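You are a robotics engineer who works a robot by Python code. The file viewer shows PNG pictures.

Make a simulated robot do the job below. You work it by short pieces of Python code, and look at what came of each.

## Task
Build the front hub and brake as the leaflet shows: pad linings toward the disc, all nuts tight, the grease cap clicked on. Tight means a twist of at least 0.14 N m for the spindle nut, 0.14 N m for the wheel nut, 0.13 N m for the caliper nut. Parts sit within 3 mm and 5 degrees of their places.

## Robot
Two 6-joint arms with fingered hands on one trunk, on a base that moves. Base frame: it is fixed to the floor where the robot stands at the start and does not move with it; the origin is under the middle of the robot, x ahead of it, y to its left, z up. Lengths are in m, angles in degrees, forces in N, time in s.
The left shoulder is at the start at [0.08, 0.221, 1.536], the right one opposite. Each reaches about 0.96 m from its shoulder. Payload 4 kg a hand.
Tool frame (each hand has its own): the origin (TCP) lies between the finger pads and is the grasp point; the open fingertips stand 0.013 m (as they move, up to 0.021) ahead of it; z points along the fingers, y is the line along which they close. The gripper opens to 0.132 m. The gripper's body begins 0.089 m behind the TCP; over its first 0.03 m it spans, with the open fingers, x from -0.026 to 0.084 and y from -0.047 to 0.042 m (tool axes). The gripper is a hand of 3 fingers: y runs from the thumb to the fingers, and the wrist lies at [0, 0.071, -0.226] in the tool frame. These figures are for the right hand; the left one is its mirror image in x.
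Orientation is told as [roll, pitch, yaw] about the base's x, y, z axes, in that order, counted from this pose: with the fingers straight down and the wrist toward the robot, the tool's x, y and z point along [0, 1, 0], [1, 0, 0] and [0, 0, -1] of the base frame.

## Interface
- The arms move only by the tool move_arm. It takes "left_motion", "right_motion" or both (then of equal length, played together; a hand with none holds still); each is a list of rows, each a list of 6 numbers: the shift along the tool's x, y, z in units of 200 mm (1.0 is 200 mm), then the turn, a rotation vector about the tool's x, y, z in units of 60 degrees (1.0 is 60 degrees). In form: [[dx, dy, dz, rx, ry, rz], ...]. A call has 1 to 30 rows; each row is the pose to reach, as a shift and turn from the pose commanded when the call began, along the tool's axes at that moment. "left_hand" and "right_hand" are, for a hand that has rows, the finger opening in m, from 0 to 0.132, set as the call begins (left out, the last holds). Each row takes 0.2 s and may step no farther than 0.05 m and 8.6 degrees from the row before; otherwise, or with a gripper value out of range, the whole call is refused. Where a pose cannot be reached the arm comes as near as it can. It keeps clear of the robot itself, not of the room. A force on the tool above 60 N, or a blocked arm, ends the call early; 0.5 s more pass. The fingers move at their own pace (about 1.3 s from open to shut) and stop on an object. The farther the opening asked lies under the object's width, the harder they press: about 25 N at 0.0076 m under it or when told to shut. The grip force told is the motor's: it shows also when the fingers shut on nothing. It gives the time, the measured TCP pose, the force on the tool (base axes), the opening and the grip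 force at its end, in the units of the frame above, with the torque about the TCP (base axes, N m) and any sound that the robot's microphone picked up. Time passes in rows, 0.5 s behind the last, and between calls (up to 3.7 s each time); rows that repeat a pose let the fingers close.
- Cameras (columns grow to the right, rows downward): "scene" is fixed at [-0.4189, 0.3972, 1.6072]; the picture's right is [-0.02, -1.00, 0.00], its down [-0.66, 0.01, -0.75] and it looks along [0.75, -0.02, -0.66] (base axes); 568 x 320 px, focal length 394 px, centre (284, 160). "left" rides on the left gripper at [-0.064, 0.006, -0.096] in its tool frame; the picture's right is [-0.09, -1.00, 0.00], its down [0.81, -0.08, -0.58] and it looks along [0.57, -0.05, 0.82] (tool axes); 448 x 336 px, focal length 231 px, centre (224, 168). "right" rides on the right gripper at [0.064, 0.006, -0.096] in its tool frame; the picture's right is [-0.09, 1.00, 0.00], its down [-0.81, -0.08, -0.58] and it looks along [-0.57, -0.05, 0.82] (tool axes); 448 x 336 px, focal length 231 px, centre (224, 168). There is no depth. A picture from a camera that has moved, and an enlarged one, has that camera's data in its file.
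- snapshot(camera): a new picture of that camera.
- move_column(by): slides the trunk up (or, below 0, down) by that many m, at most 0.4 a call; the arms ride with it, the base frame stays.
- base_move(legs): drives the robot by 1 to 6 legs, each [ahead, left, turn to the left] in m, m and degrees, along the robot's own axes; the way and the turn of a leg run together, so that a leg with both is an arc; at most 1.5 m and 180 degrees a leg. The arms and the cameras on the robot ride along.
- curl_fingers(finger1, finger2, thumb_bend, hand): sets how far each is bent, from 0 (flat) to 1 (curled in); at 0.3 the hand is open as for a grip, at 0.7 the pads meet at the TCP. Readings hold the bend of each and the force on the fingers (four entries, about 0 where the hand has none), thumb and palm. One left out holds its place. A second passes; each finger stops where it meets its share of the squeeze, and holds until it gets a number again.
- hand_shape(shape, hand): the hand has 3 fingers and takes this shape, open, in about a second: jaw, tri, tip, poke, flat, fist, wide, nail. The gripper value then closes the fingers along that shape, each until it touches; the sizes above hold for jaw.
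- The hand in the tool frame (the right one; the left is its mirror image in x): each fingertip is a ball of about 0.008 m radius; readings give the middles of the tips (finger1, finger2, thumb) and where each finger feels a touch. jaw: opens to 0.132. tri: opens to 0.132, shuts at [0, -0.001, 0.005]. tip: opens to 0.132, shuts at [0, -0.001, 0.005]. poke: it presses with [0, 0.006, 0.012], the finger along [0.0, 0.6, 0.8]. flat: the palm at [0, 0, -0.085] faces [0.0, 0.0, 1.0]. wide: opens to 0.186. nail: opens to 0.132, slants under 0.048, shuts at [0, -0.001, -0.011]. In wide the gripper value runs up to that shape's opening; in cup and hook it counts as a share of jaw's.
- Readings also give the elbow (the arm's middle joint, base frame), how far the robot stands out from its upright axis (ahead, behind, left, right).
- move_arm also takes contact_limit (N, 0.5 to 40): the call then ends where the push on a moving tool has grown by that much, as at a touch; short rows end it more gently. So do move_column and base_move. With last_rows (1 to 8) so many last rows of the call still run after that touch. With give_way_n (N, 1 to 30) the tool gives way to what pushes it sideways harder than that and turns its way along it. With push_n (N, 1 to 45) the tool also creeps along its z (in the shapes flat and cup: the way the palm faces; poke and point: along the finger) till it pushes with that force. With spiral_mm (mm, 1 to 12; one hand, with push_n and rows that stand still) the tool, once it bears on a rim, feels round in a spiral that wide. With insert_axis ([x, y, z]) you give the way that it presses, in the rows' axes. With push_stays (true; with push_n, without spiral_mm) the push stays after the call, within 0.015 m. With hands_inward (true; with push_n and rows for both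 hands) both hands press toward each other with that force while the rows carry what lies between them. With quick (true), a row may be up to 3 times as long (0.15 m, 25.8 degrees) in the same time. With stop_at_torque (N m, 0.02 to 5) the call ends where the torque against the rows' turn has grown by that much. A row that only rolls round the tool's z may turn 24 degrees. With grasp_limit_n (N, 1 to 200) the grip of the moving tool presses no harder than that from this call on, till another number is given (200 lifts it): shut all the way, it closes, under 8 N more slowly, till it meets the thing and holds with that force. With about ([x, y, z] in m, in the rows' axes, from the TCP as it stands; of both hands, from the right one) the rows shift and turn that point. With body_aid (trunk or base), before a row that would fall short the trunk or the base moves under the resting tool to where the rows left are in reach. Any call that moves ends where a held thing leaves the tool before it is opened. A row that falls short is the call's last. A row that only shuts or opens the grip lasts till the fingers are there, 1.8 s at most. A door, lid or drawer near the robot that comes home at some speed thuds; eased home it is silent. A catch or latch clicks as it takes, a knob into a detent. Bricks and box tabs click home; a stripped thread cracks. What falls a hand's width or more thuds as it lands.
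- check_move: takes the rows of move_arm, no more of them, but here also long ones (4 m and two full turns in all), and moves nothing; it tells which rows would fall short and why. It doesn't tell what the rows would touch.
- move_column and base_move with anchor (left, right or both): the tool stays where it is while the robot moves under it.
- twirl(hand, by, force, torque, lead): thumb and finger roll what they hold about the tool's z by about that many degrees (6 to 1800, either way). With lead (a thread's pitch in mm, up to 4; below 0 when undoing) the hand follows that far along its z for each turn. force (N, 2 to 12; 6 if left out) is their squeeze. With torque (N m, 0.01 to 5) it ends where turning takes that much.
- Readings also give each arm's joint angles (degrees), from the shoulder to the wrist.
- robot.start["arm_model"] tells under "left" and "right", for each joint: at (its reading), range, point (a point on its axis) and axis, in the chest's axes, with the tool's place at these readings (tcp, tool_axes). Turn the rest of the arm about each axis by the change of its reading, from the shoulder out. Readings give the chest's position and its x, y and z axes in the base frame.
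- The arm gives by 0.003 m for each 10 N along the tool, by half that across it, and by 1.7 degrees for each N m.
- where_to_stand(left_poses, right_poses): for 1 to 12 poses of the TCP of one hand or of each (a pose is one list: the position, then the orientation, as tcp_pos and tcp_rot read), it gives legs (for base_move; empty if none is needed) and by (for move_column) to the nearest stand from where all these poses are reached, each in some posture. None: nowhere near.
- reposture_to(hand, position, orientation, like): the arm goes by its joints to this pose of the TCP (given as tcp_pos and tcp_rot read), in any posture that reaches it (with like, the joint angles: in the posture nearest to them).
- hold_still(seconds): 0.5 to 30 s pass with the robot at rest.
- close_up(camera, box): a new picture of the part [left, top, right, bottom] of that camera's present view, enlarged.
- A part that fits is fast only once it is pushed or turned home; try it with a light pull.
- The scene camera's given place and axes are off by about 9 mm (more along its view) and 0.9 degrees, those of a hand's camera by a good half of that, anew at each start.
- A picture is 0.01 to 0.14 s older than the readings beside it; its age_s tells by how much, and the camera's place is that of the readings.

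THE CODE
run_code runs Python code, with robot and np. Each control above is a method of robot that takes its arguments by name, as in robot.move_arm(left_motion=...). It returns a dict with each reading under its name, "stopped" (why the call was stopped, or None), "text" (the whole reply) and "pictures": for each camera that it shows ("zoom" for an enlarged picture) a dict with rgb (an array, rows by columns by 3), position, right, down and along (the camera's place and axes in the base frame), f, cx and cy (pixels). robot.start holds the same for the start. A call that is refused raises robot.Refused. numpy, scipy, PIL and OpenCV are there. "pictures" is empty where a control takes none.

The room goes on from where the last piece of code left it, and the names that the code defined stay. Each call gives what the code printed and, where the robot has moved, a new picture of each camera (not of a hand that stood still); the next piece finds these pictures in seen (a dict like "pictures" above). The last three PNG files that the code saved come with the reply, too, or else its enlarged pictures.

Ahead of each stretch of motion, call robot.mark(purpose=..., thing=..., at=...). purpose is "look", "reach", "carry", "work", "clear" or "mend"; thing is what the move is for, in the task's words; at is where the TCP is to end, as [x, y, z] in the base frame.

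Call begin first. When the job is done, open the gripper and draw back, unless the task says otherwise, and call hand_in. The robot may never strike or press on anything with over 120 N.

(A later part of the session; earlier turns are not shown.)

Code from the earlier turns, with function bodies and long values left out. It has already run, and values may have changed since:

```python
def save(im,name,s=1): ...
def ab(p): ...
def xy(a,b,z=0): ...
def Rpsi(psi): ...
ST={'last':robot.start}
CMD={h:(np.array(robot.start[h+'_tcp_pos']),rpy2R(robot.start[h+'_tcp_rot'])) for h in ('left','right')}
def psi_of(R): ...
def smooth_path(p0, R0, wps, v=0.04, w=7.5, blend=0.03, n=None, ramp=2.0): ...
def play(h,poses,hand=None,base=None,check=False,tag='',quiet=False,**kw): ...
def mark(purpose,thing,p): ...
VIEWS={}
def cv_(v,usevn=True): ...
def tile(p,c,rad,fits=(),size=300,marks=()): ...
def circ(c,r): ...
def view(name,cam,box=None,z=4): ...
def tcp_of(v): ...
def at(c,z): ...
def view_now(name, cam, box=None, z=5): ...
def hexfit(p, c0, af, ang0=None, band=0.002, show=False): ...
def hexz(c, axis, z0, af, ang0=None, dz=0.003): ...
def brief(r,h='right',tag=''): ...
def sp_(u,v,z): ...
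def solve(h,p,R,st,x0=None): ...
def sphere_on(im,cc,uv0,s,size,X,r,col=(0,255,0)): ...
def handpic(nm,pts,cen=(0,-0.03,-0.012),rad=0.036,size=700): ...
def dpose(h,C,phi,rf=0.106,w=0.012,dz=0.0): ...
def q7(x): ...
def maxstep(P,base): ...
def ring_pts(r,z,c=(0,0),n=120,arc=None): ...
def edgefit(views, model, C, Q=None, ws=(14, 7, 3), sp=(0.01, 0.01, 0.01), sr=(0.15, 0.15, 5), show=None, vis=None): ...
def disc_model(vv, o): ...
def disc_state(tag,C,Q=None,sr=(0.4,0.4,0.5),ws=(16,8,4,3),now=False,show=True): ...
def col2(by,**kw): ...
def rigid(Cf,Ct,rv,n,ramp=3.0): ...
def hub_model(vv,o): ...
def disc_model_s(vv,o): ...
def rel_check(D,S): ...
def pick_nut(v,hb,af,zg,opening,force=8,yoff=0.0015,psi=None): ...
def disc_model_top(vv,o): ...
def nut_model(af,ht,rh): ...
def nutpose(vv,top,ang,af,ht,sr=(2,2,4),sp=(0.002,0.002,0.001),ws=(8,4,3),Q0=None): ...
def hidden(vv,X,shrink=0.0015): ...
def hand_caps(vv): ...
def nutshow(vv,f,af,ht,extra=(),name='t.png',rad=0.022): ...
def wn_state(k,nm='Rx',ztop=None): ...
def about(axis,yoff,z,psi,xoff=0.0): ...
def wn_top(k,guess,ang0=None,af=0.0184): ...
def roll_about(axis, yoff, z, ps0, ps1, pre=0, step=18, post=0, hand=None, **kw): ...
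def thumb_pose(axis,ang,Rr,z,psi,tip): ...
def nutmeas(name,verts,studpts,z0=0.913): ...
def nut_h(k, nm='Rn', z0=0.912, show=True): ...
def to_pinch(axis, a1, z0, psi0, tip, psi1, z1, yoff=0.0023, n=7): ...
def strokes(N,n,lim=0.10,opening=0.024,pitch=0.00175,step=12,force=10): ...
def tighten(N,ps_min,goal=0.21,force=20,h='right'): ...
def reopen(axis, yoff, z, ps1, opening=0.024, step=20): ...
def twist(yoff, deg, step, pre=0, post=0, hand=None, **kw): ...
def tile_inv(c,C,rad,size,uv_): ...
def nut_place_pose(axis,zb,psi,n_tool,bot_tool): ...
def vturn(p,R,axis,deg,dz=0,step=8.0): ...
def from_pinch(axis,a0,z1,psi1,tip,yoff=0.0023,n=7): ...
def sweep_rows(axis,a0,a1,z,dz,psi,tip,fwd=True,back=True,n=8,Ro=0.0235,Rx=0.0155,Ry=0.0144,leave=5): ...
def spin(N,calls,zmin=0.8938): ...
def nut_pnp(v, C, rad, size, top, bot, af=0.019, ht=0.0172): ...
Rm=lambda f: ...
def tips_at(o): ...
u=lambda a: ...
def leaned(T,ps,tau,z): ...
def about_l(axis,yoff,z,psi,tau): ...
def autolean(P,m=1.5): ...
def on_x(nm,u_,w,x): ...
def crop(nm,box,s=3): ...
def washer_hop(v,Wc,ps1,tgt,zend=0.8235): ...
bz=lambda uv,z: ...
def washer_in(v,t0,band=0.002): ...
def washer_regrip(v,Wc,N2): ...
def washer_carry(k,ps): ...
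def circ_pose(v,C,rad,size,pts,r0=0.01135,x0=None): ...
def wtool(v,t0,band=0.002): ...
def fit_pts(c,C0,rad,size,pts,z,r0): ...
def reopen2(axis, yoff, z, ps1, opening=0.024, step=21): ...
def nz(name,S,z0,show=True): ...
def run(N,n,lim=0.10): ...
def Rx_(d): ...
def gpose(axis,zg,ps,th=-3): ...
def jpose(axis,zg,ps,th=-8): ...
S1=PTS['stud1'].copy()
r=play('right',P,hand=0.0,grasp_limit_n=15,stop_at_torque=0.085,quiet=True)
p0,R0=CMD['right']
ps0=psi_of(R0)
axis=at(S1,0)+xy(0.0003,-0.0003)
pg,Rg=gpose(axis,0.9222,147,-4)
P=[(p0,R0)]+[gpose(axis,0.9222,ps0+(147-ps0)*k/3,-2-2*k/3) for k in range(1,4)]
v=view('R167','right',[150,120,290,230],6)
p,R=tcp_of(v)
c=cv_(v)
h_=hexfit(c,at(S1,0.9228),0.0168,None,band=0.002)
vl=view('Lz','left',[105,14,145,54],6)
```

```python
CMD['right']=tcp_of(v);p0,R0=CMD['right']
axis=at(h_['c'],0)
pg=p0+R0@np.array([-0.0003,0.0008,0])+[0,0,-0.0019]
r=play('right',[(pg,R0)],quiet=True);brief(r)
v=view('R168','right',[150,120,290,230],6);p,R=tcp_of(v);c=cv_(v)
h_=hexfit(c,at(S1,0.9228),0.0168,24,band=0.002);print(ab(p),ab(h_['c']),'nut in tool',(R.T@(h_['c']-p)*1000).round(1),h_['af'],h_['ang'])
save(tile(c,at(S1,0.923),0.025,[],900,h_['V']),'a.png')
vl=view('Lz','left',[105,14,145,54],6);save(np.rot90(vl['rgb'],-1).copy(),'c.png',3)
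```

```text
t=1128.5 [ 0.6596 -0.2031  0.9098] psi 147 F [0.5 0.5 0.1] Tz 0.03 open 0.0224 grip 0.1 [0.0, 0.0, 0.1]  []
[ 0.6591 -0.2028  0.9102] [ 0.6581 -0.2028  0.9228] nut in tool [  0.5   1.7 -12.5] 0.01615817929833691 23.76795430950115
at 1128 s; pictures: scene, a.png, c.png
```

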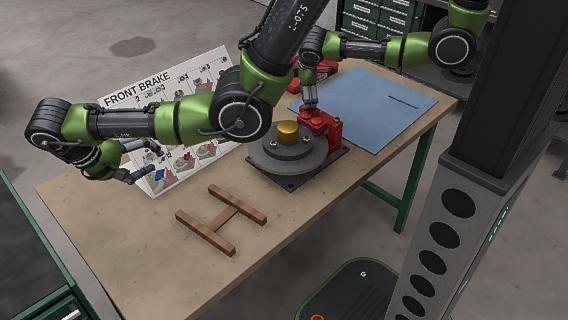

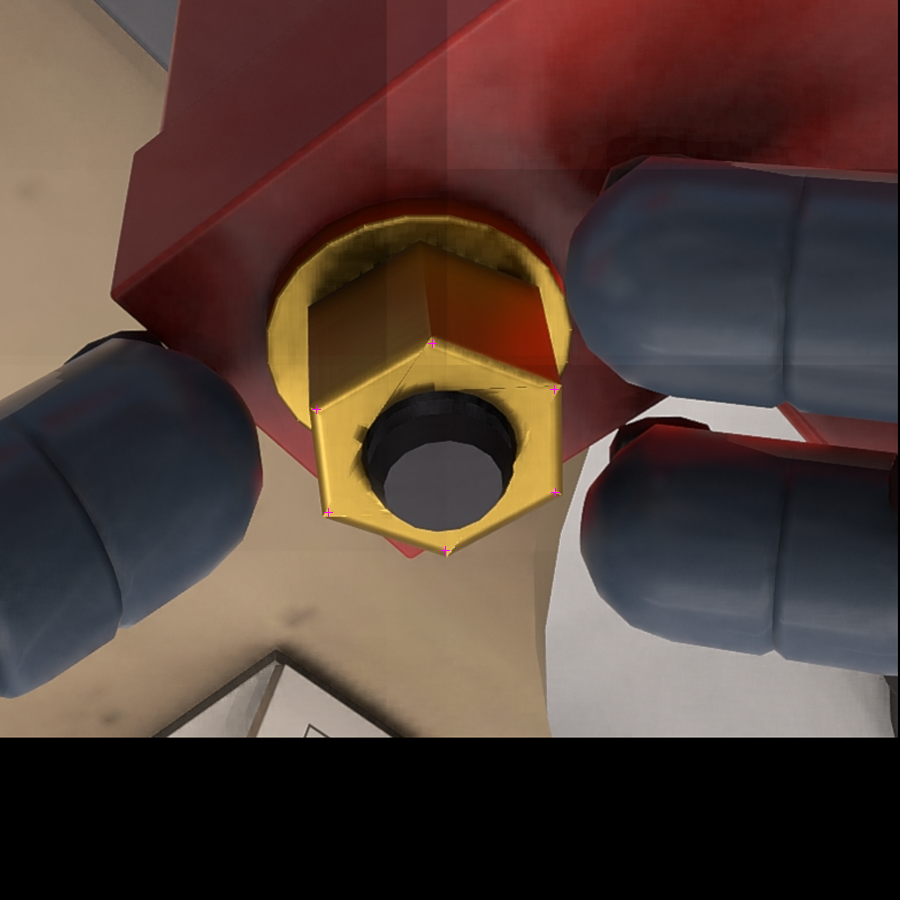

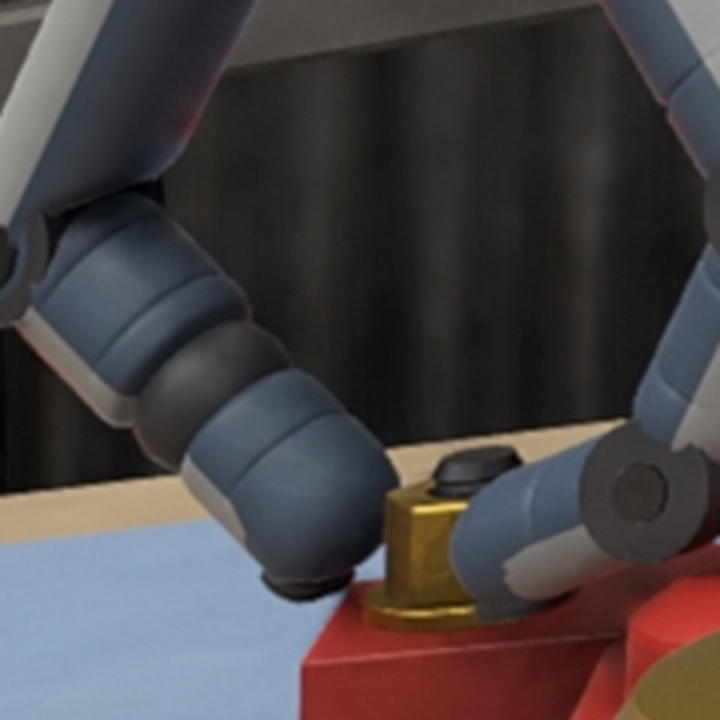

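```python
CMD['right']=tcp_of(v);p0,R0=CMD['right']
axis=at(h_['c'],0)
pg=p0+[0,0,-0.0005]
P=[(p0,R0)]+[(pg,R0)]*3+vturn(pg,R0,axis,18,dz=-0.0005,step=2.0);P+=[P[-1]]*2
r=play('right',P,hand=0.0,grasp_limit_n=200,stop_at_torque=0.26,quiet=True);brief(r);print(r.get('right_touch'),r['right_fingertips'],r['right_ft_torque'])
v=view_now('R169','right',[150,120,290,230],6);p,R=tcp_of(v);c=cv_(v)
save(tile(c,at(S1,0.923),0.022,[],900),'a.png')
vl=view('Lz','left',[105,14,145,54],6);save(np.rot90(vl['rgb'],-1).copy(),'c.png',3)
```

```text
t=1132.5 [ 0.659  -0.2027  0.9092] psi 135 F [-0.8 -0.5  1.8] Tz 0.06 open 0.008 grip 25.0 [27.0, 27.6, 23.4] stopped in row 12 (right hand): the torque grew by the amount asked; the commanded pose is now the measured one []
[[0.0064, 0.0073, -0.0046], [-0.0062, 0.0047, -0.0037], [0.0009, -0.0091, -0.0072]] [[0.0119, 0.012, -0.0107], [-0.0117, 0.0104, -0.0099], [0.0, -0.0128, -0.0127]] [-0.01, 0.09, 0.06]
at 1133 s; pictures: scene, right, a.png, c.png
```

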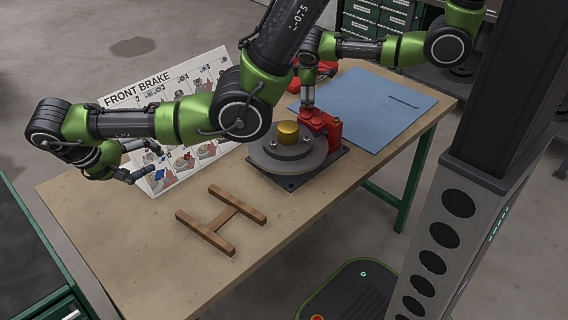

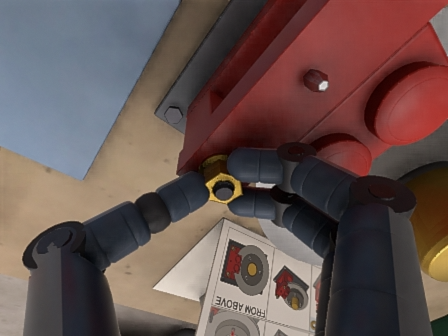

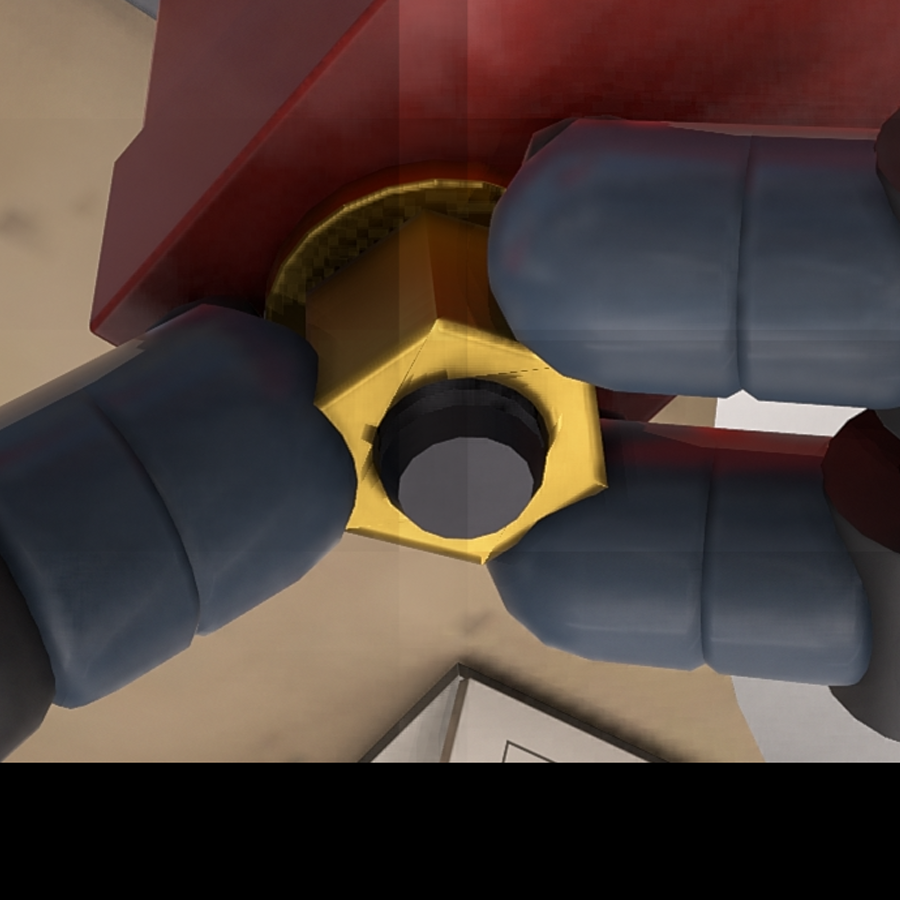

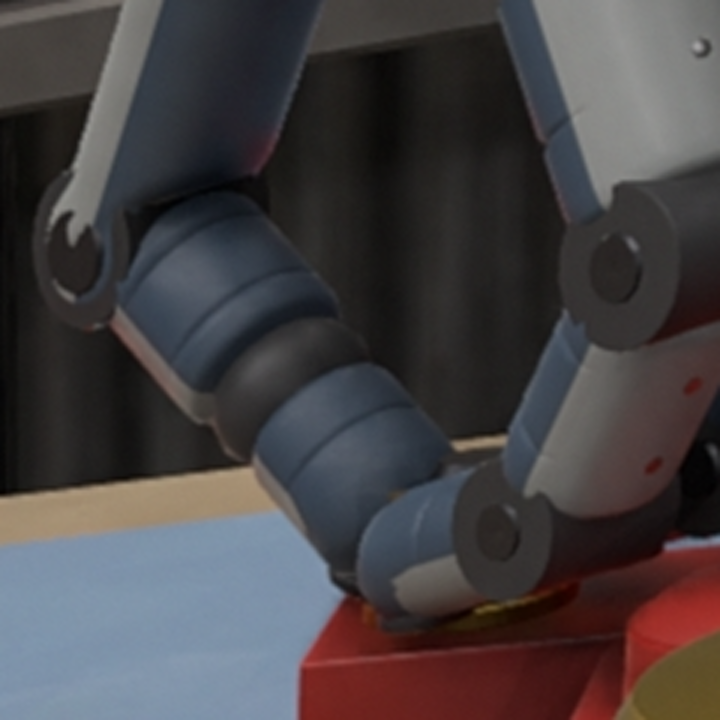

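```python
p0,R0=CMD['right']
axis=at(p0+R0@np.array([0.0004,0.0015,-0.0125]),0)
P=vturn(p0,R0,axis,4.5,step=0.9);P+=[P[-1]]*3
r=play('right',P,stop_at_torque=0.22,quiet=True);brief(r);print(r.get('right_touch'),r['right_ft_torque'])
v=view_now('R170','right',[150,120,290,230],6);p,R=tcp_of(v);c=cv_(v)
save(tile(c,at(S1,0.923),0.022,[],900),'a.png')
```

```text
t=1133.9 [ 0.659  -0.2028  0.9092] psi 133 F [-1.4 -1.4  0.8] Tz 0.18 open 0.008 grip 24.5 [34.0, 28.5, 23.5] stopped in row 4 (right hand): the torque grew by the amount asked; the commanded pose is now the measured one []
[[0.0076, 0.0066, -0.0054], [-0.0068, 0.0046, -0.0035], [0.0008, -0.0091, -0.0066]] [0.02, 0.04, 0.18]
at 1134 s; pictures: scene, a.png
```

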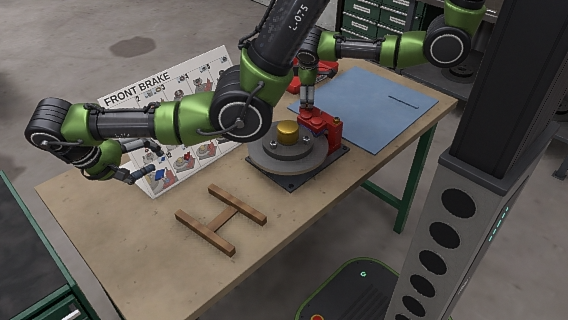

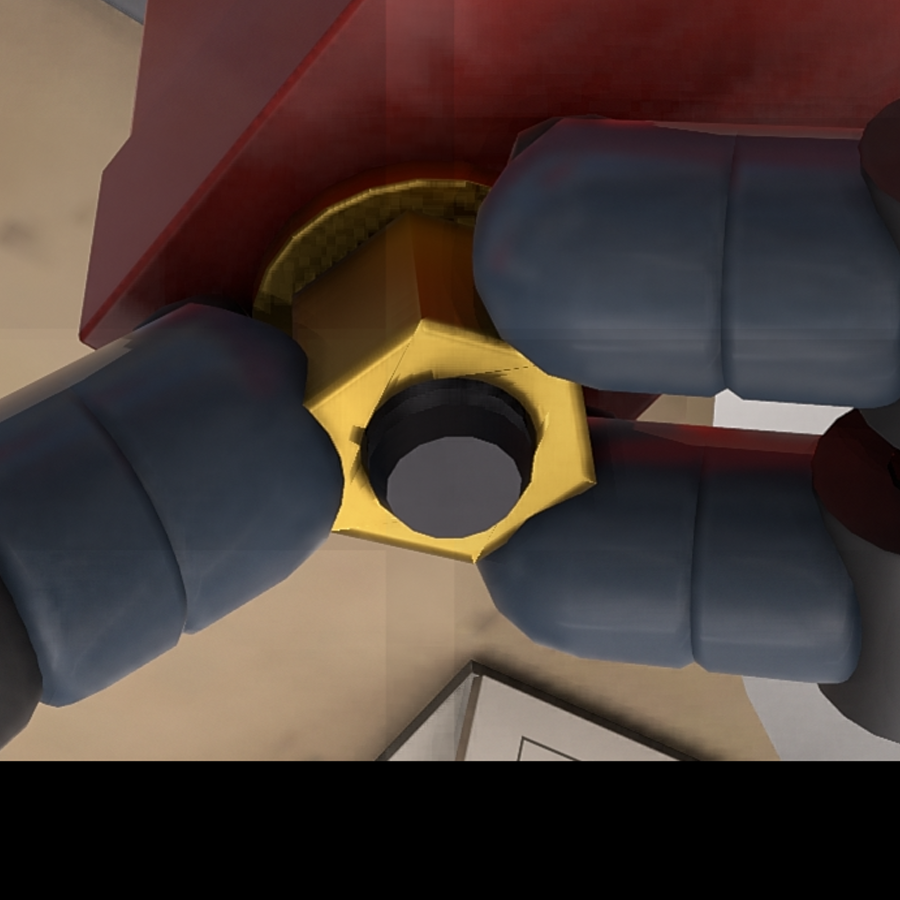

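```python
CMD['right']=tcp_of(v);p0,R0=CMD['right']
pe=xy(0.56,-0.30,1.05)
mark('clear','caliper nut',pe)
P=[(p0+[0,0,0.0005],R0),(p0+[0,0,0.005],R0),(p0+[0,0,0.016],R0),(p0+[0,0,0.032],R0),(p0+[0,0,0.045],R0)]
Re=Rpsi(140)
P2=smooth_path(P[-1][0],R0,[(p0+[0,0,0.075],R0),(pe,Re)],v=0.035,blend=0.025,ramp=1.5)
play('right',P+P2,check=True)
r=play('right',P,hand=0.026,quiet=True);brief(r)
v=view('R171','right',[150,70,290,180],6);p,R=tcp_of(v);c=cv_(v)
h_=hexfit(c,at(S1,0.9228),0.0168,18,band=0.002);print(ab(p),ab(h_['c']),h_['af'],h_['ang'])
save(tile(c,at(S1,0.923),0.025,[],900,h_['V']),'a.png')
vl=view('Lz','left',[105,14,145,54],6);save(np.rot90(vl['rgb'],-1).copy(),'c.png',3)
r=play('right',P2,hand=0.09,quiet=True);brief(r)
s_=robot.close_up(camera='scene',box=[240,95,360,190])['pictures']['zoom'];save(s_['rgb'],'b.png',2)
```

```text
12 rows: every row is in reach
right fingertips at the last pose, as now bent (base frame): [[0.6, 0.155, 1.061], [0.601, 0.179, 1.06], [0.625, 0.168, 1.063]]
 t=1136.3 [ 0.6578 -0.2048  0.9536] psi 133 F [0.2 0.1 0.2] Tz 0.02 open 0.0261 grip 0.1 [0.1, 0.0, 0.0]  []
[ 0.6579 -0.204   0.9542] [ 0.6574 -0.203   0.9228] 0.016680591598159013 16.613382319168263
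 t=1138.3 [ 0.5592 -0.3004  1.05  ] psi 140 F [-0.1 -0.1 -0.3] Tz -0.01 open 0.0901 grip 0.1 [0.1, 0.0, 0.0]  []
at 1138 s; pictures: scene, right, a.png, c.png, b.png
```

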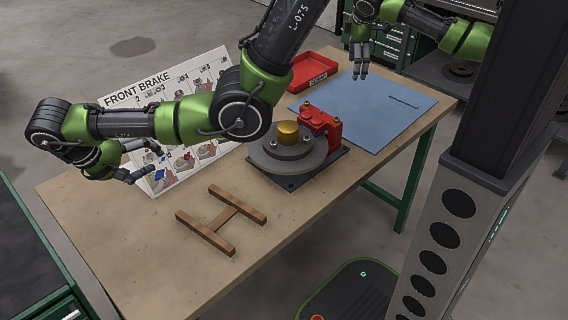

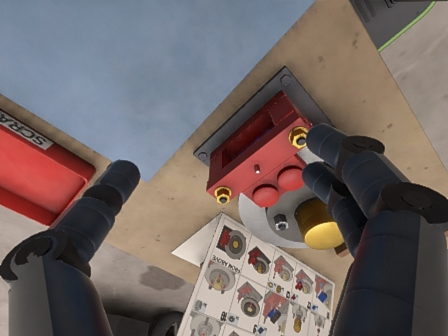

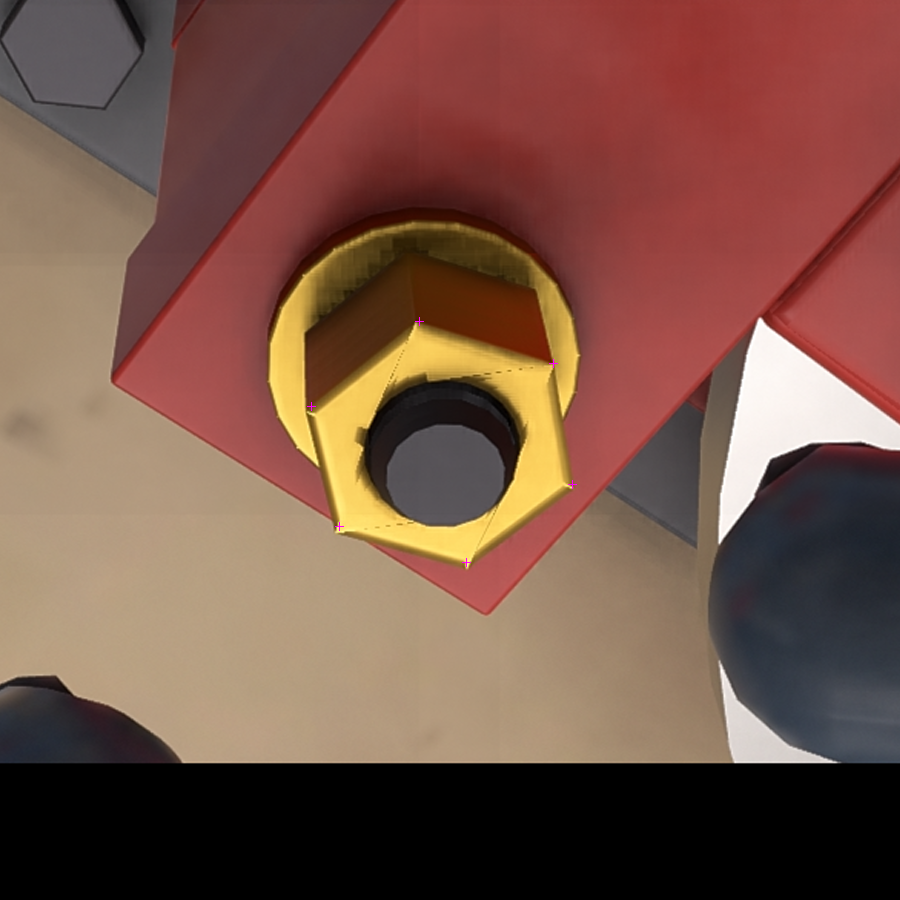

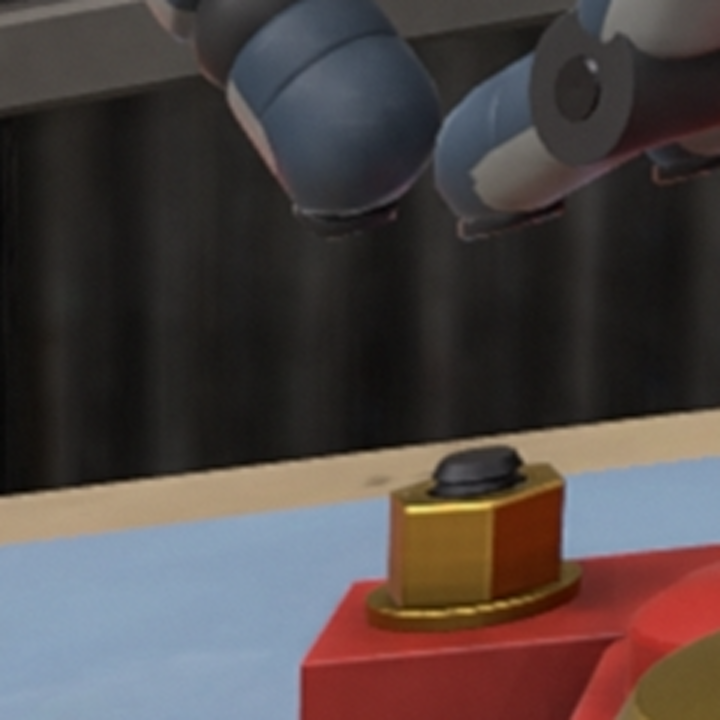

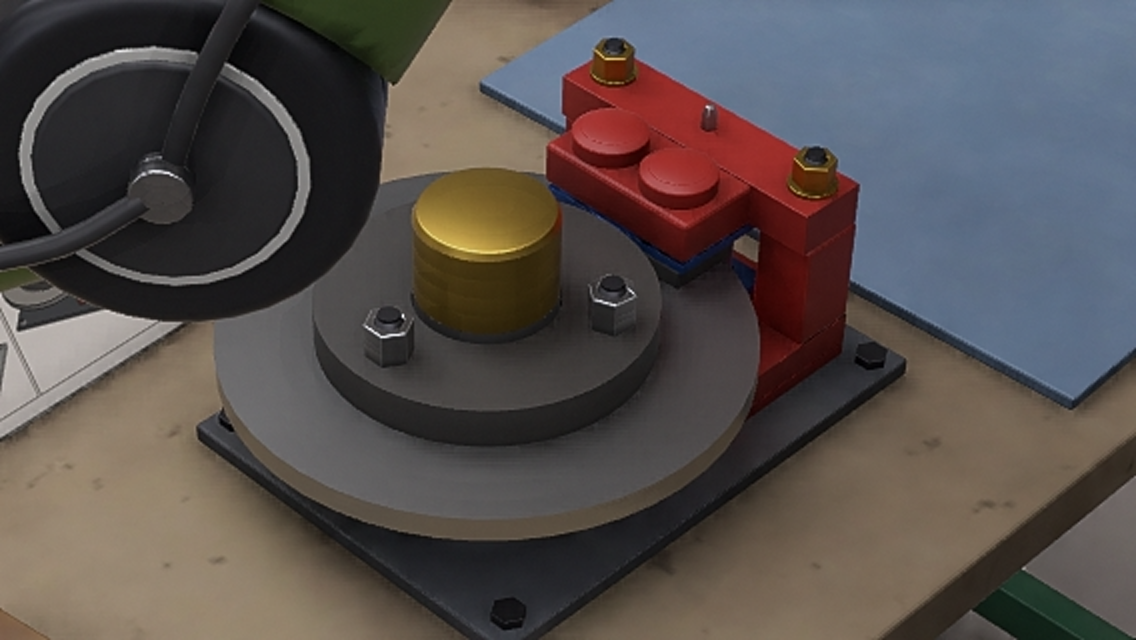

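```python
s_=robot.close_up(camera='scene',box=[150,30,470,270])['pictures']['zoom'];save(s_['rgb'],'a.png',2)
vl=view('Lall','left',None,3);save(np.rot90(vl['rgb'],-1).copy(),'b.png',1)
vr=view('Rall','right',[160,50,360,336],4);save(vr['rgb'],'c.png',1)
r=ST['last'];print(r['left_opening'],r['right_opening'],r['left_tcp_pos'],r['right_tcp_pos'])
print([k for k in VIEWS][:40])
```

```text
0.0266 0.0901 [0.2509, 0.6833, 1.0151] [0.6124, 0.167, 1.05]
['S0', 'L0', 'R0', 'L1', 'R1', 'L2', 'S1', 'R2', 'R3', 'R4', 'R5', 'R6', 'R7', 'S2', 'R8', 'R9', 'S3', 'R10', 'R11', 'Sx', 'Rx', 'R12', 'R13', 'R14', 'R15', 'Sh', 'Lh', 'L3', 'L4', 'R16', 'L5', 'L6', 'L7', 'L8', 'L9', 'S4', 'Sh2', 'Lh2', 'Rv', 'L10']
at 1138 s; pictures: a.png, b.png, c.png
```

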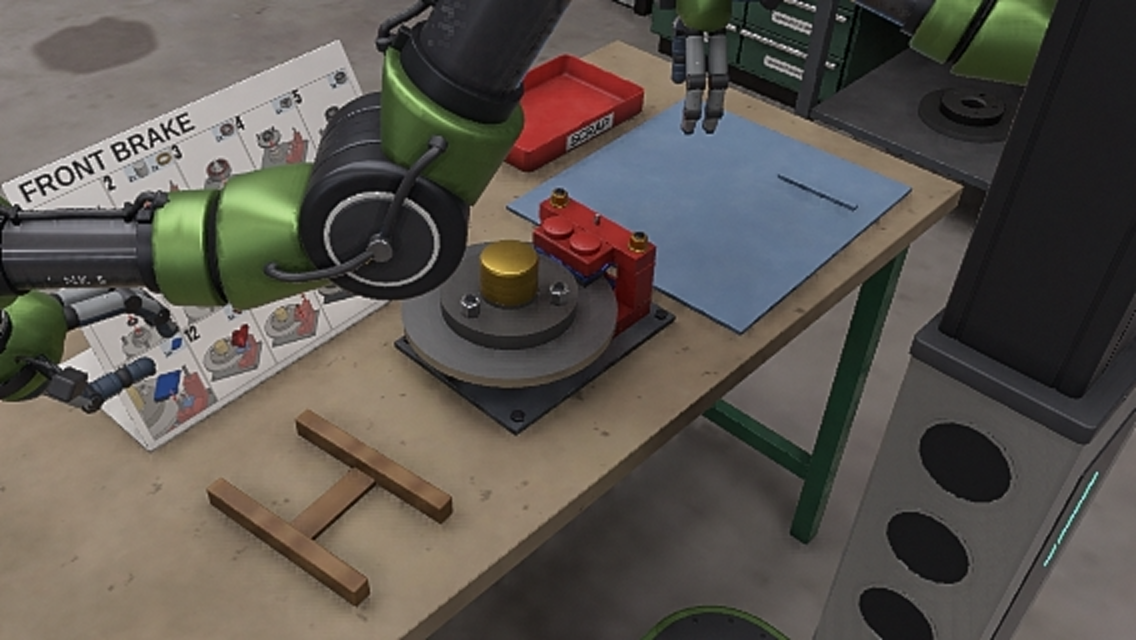

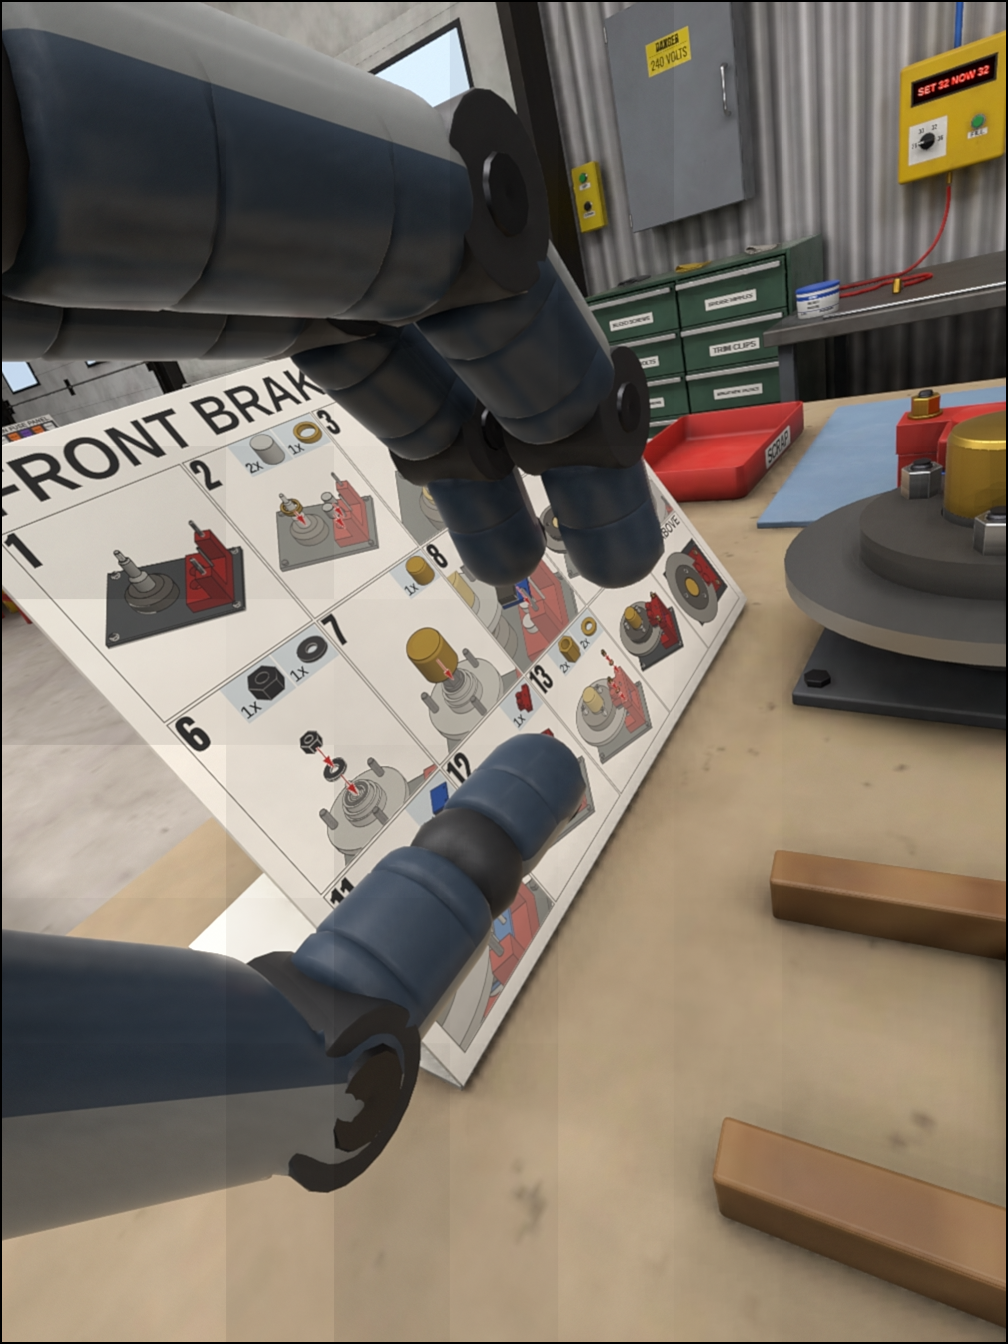

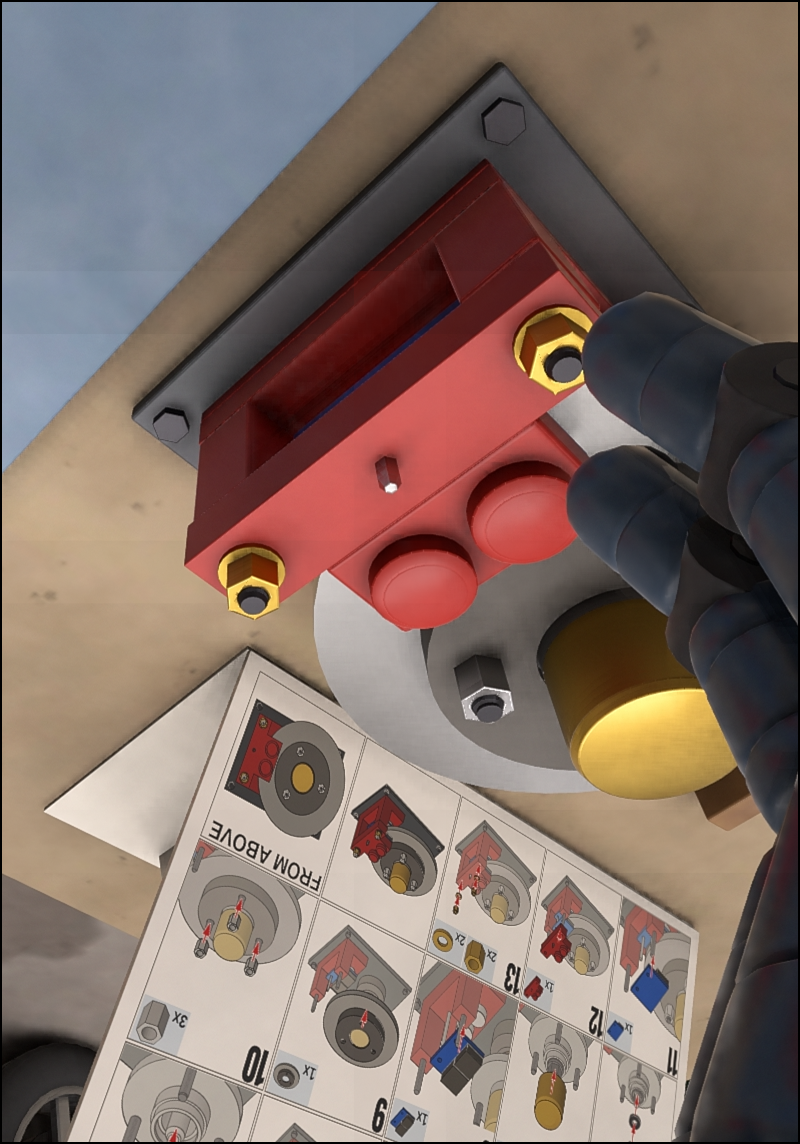

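Request:
hand_in()

```text
Handed in.
```

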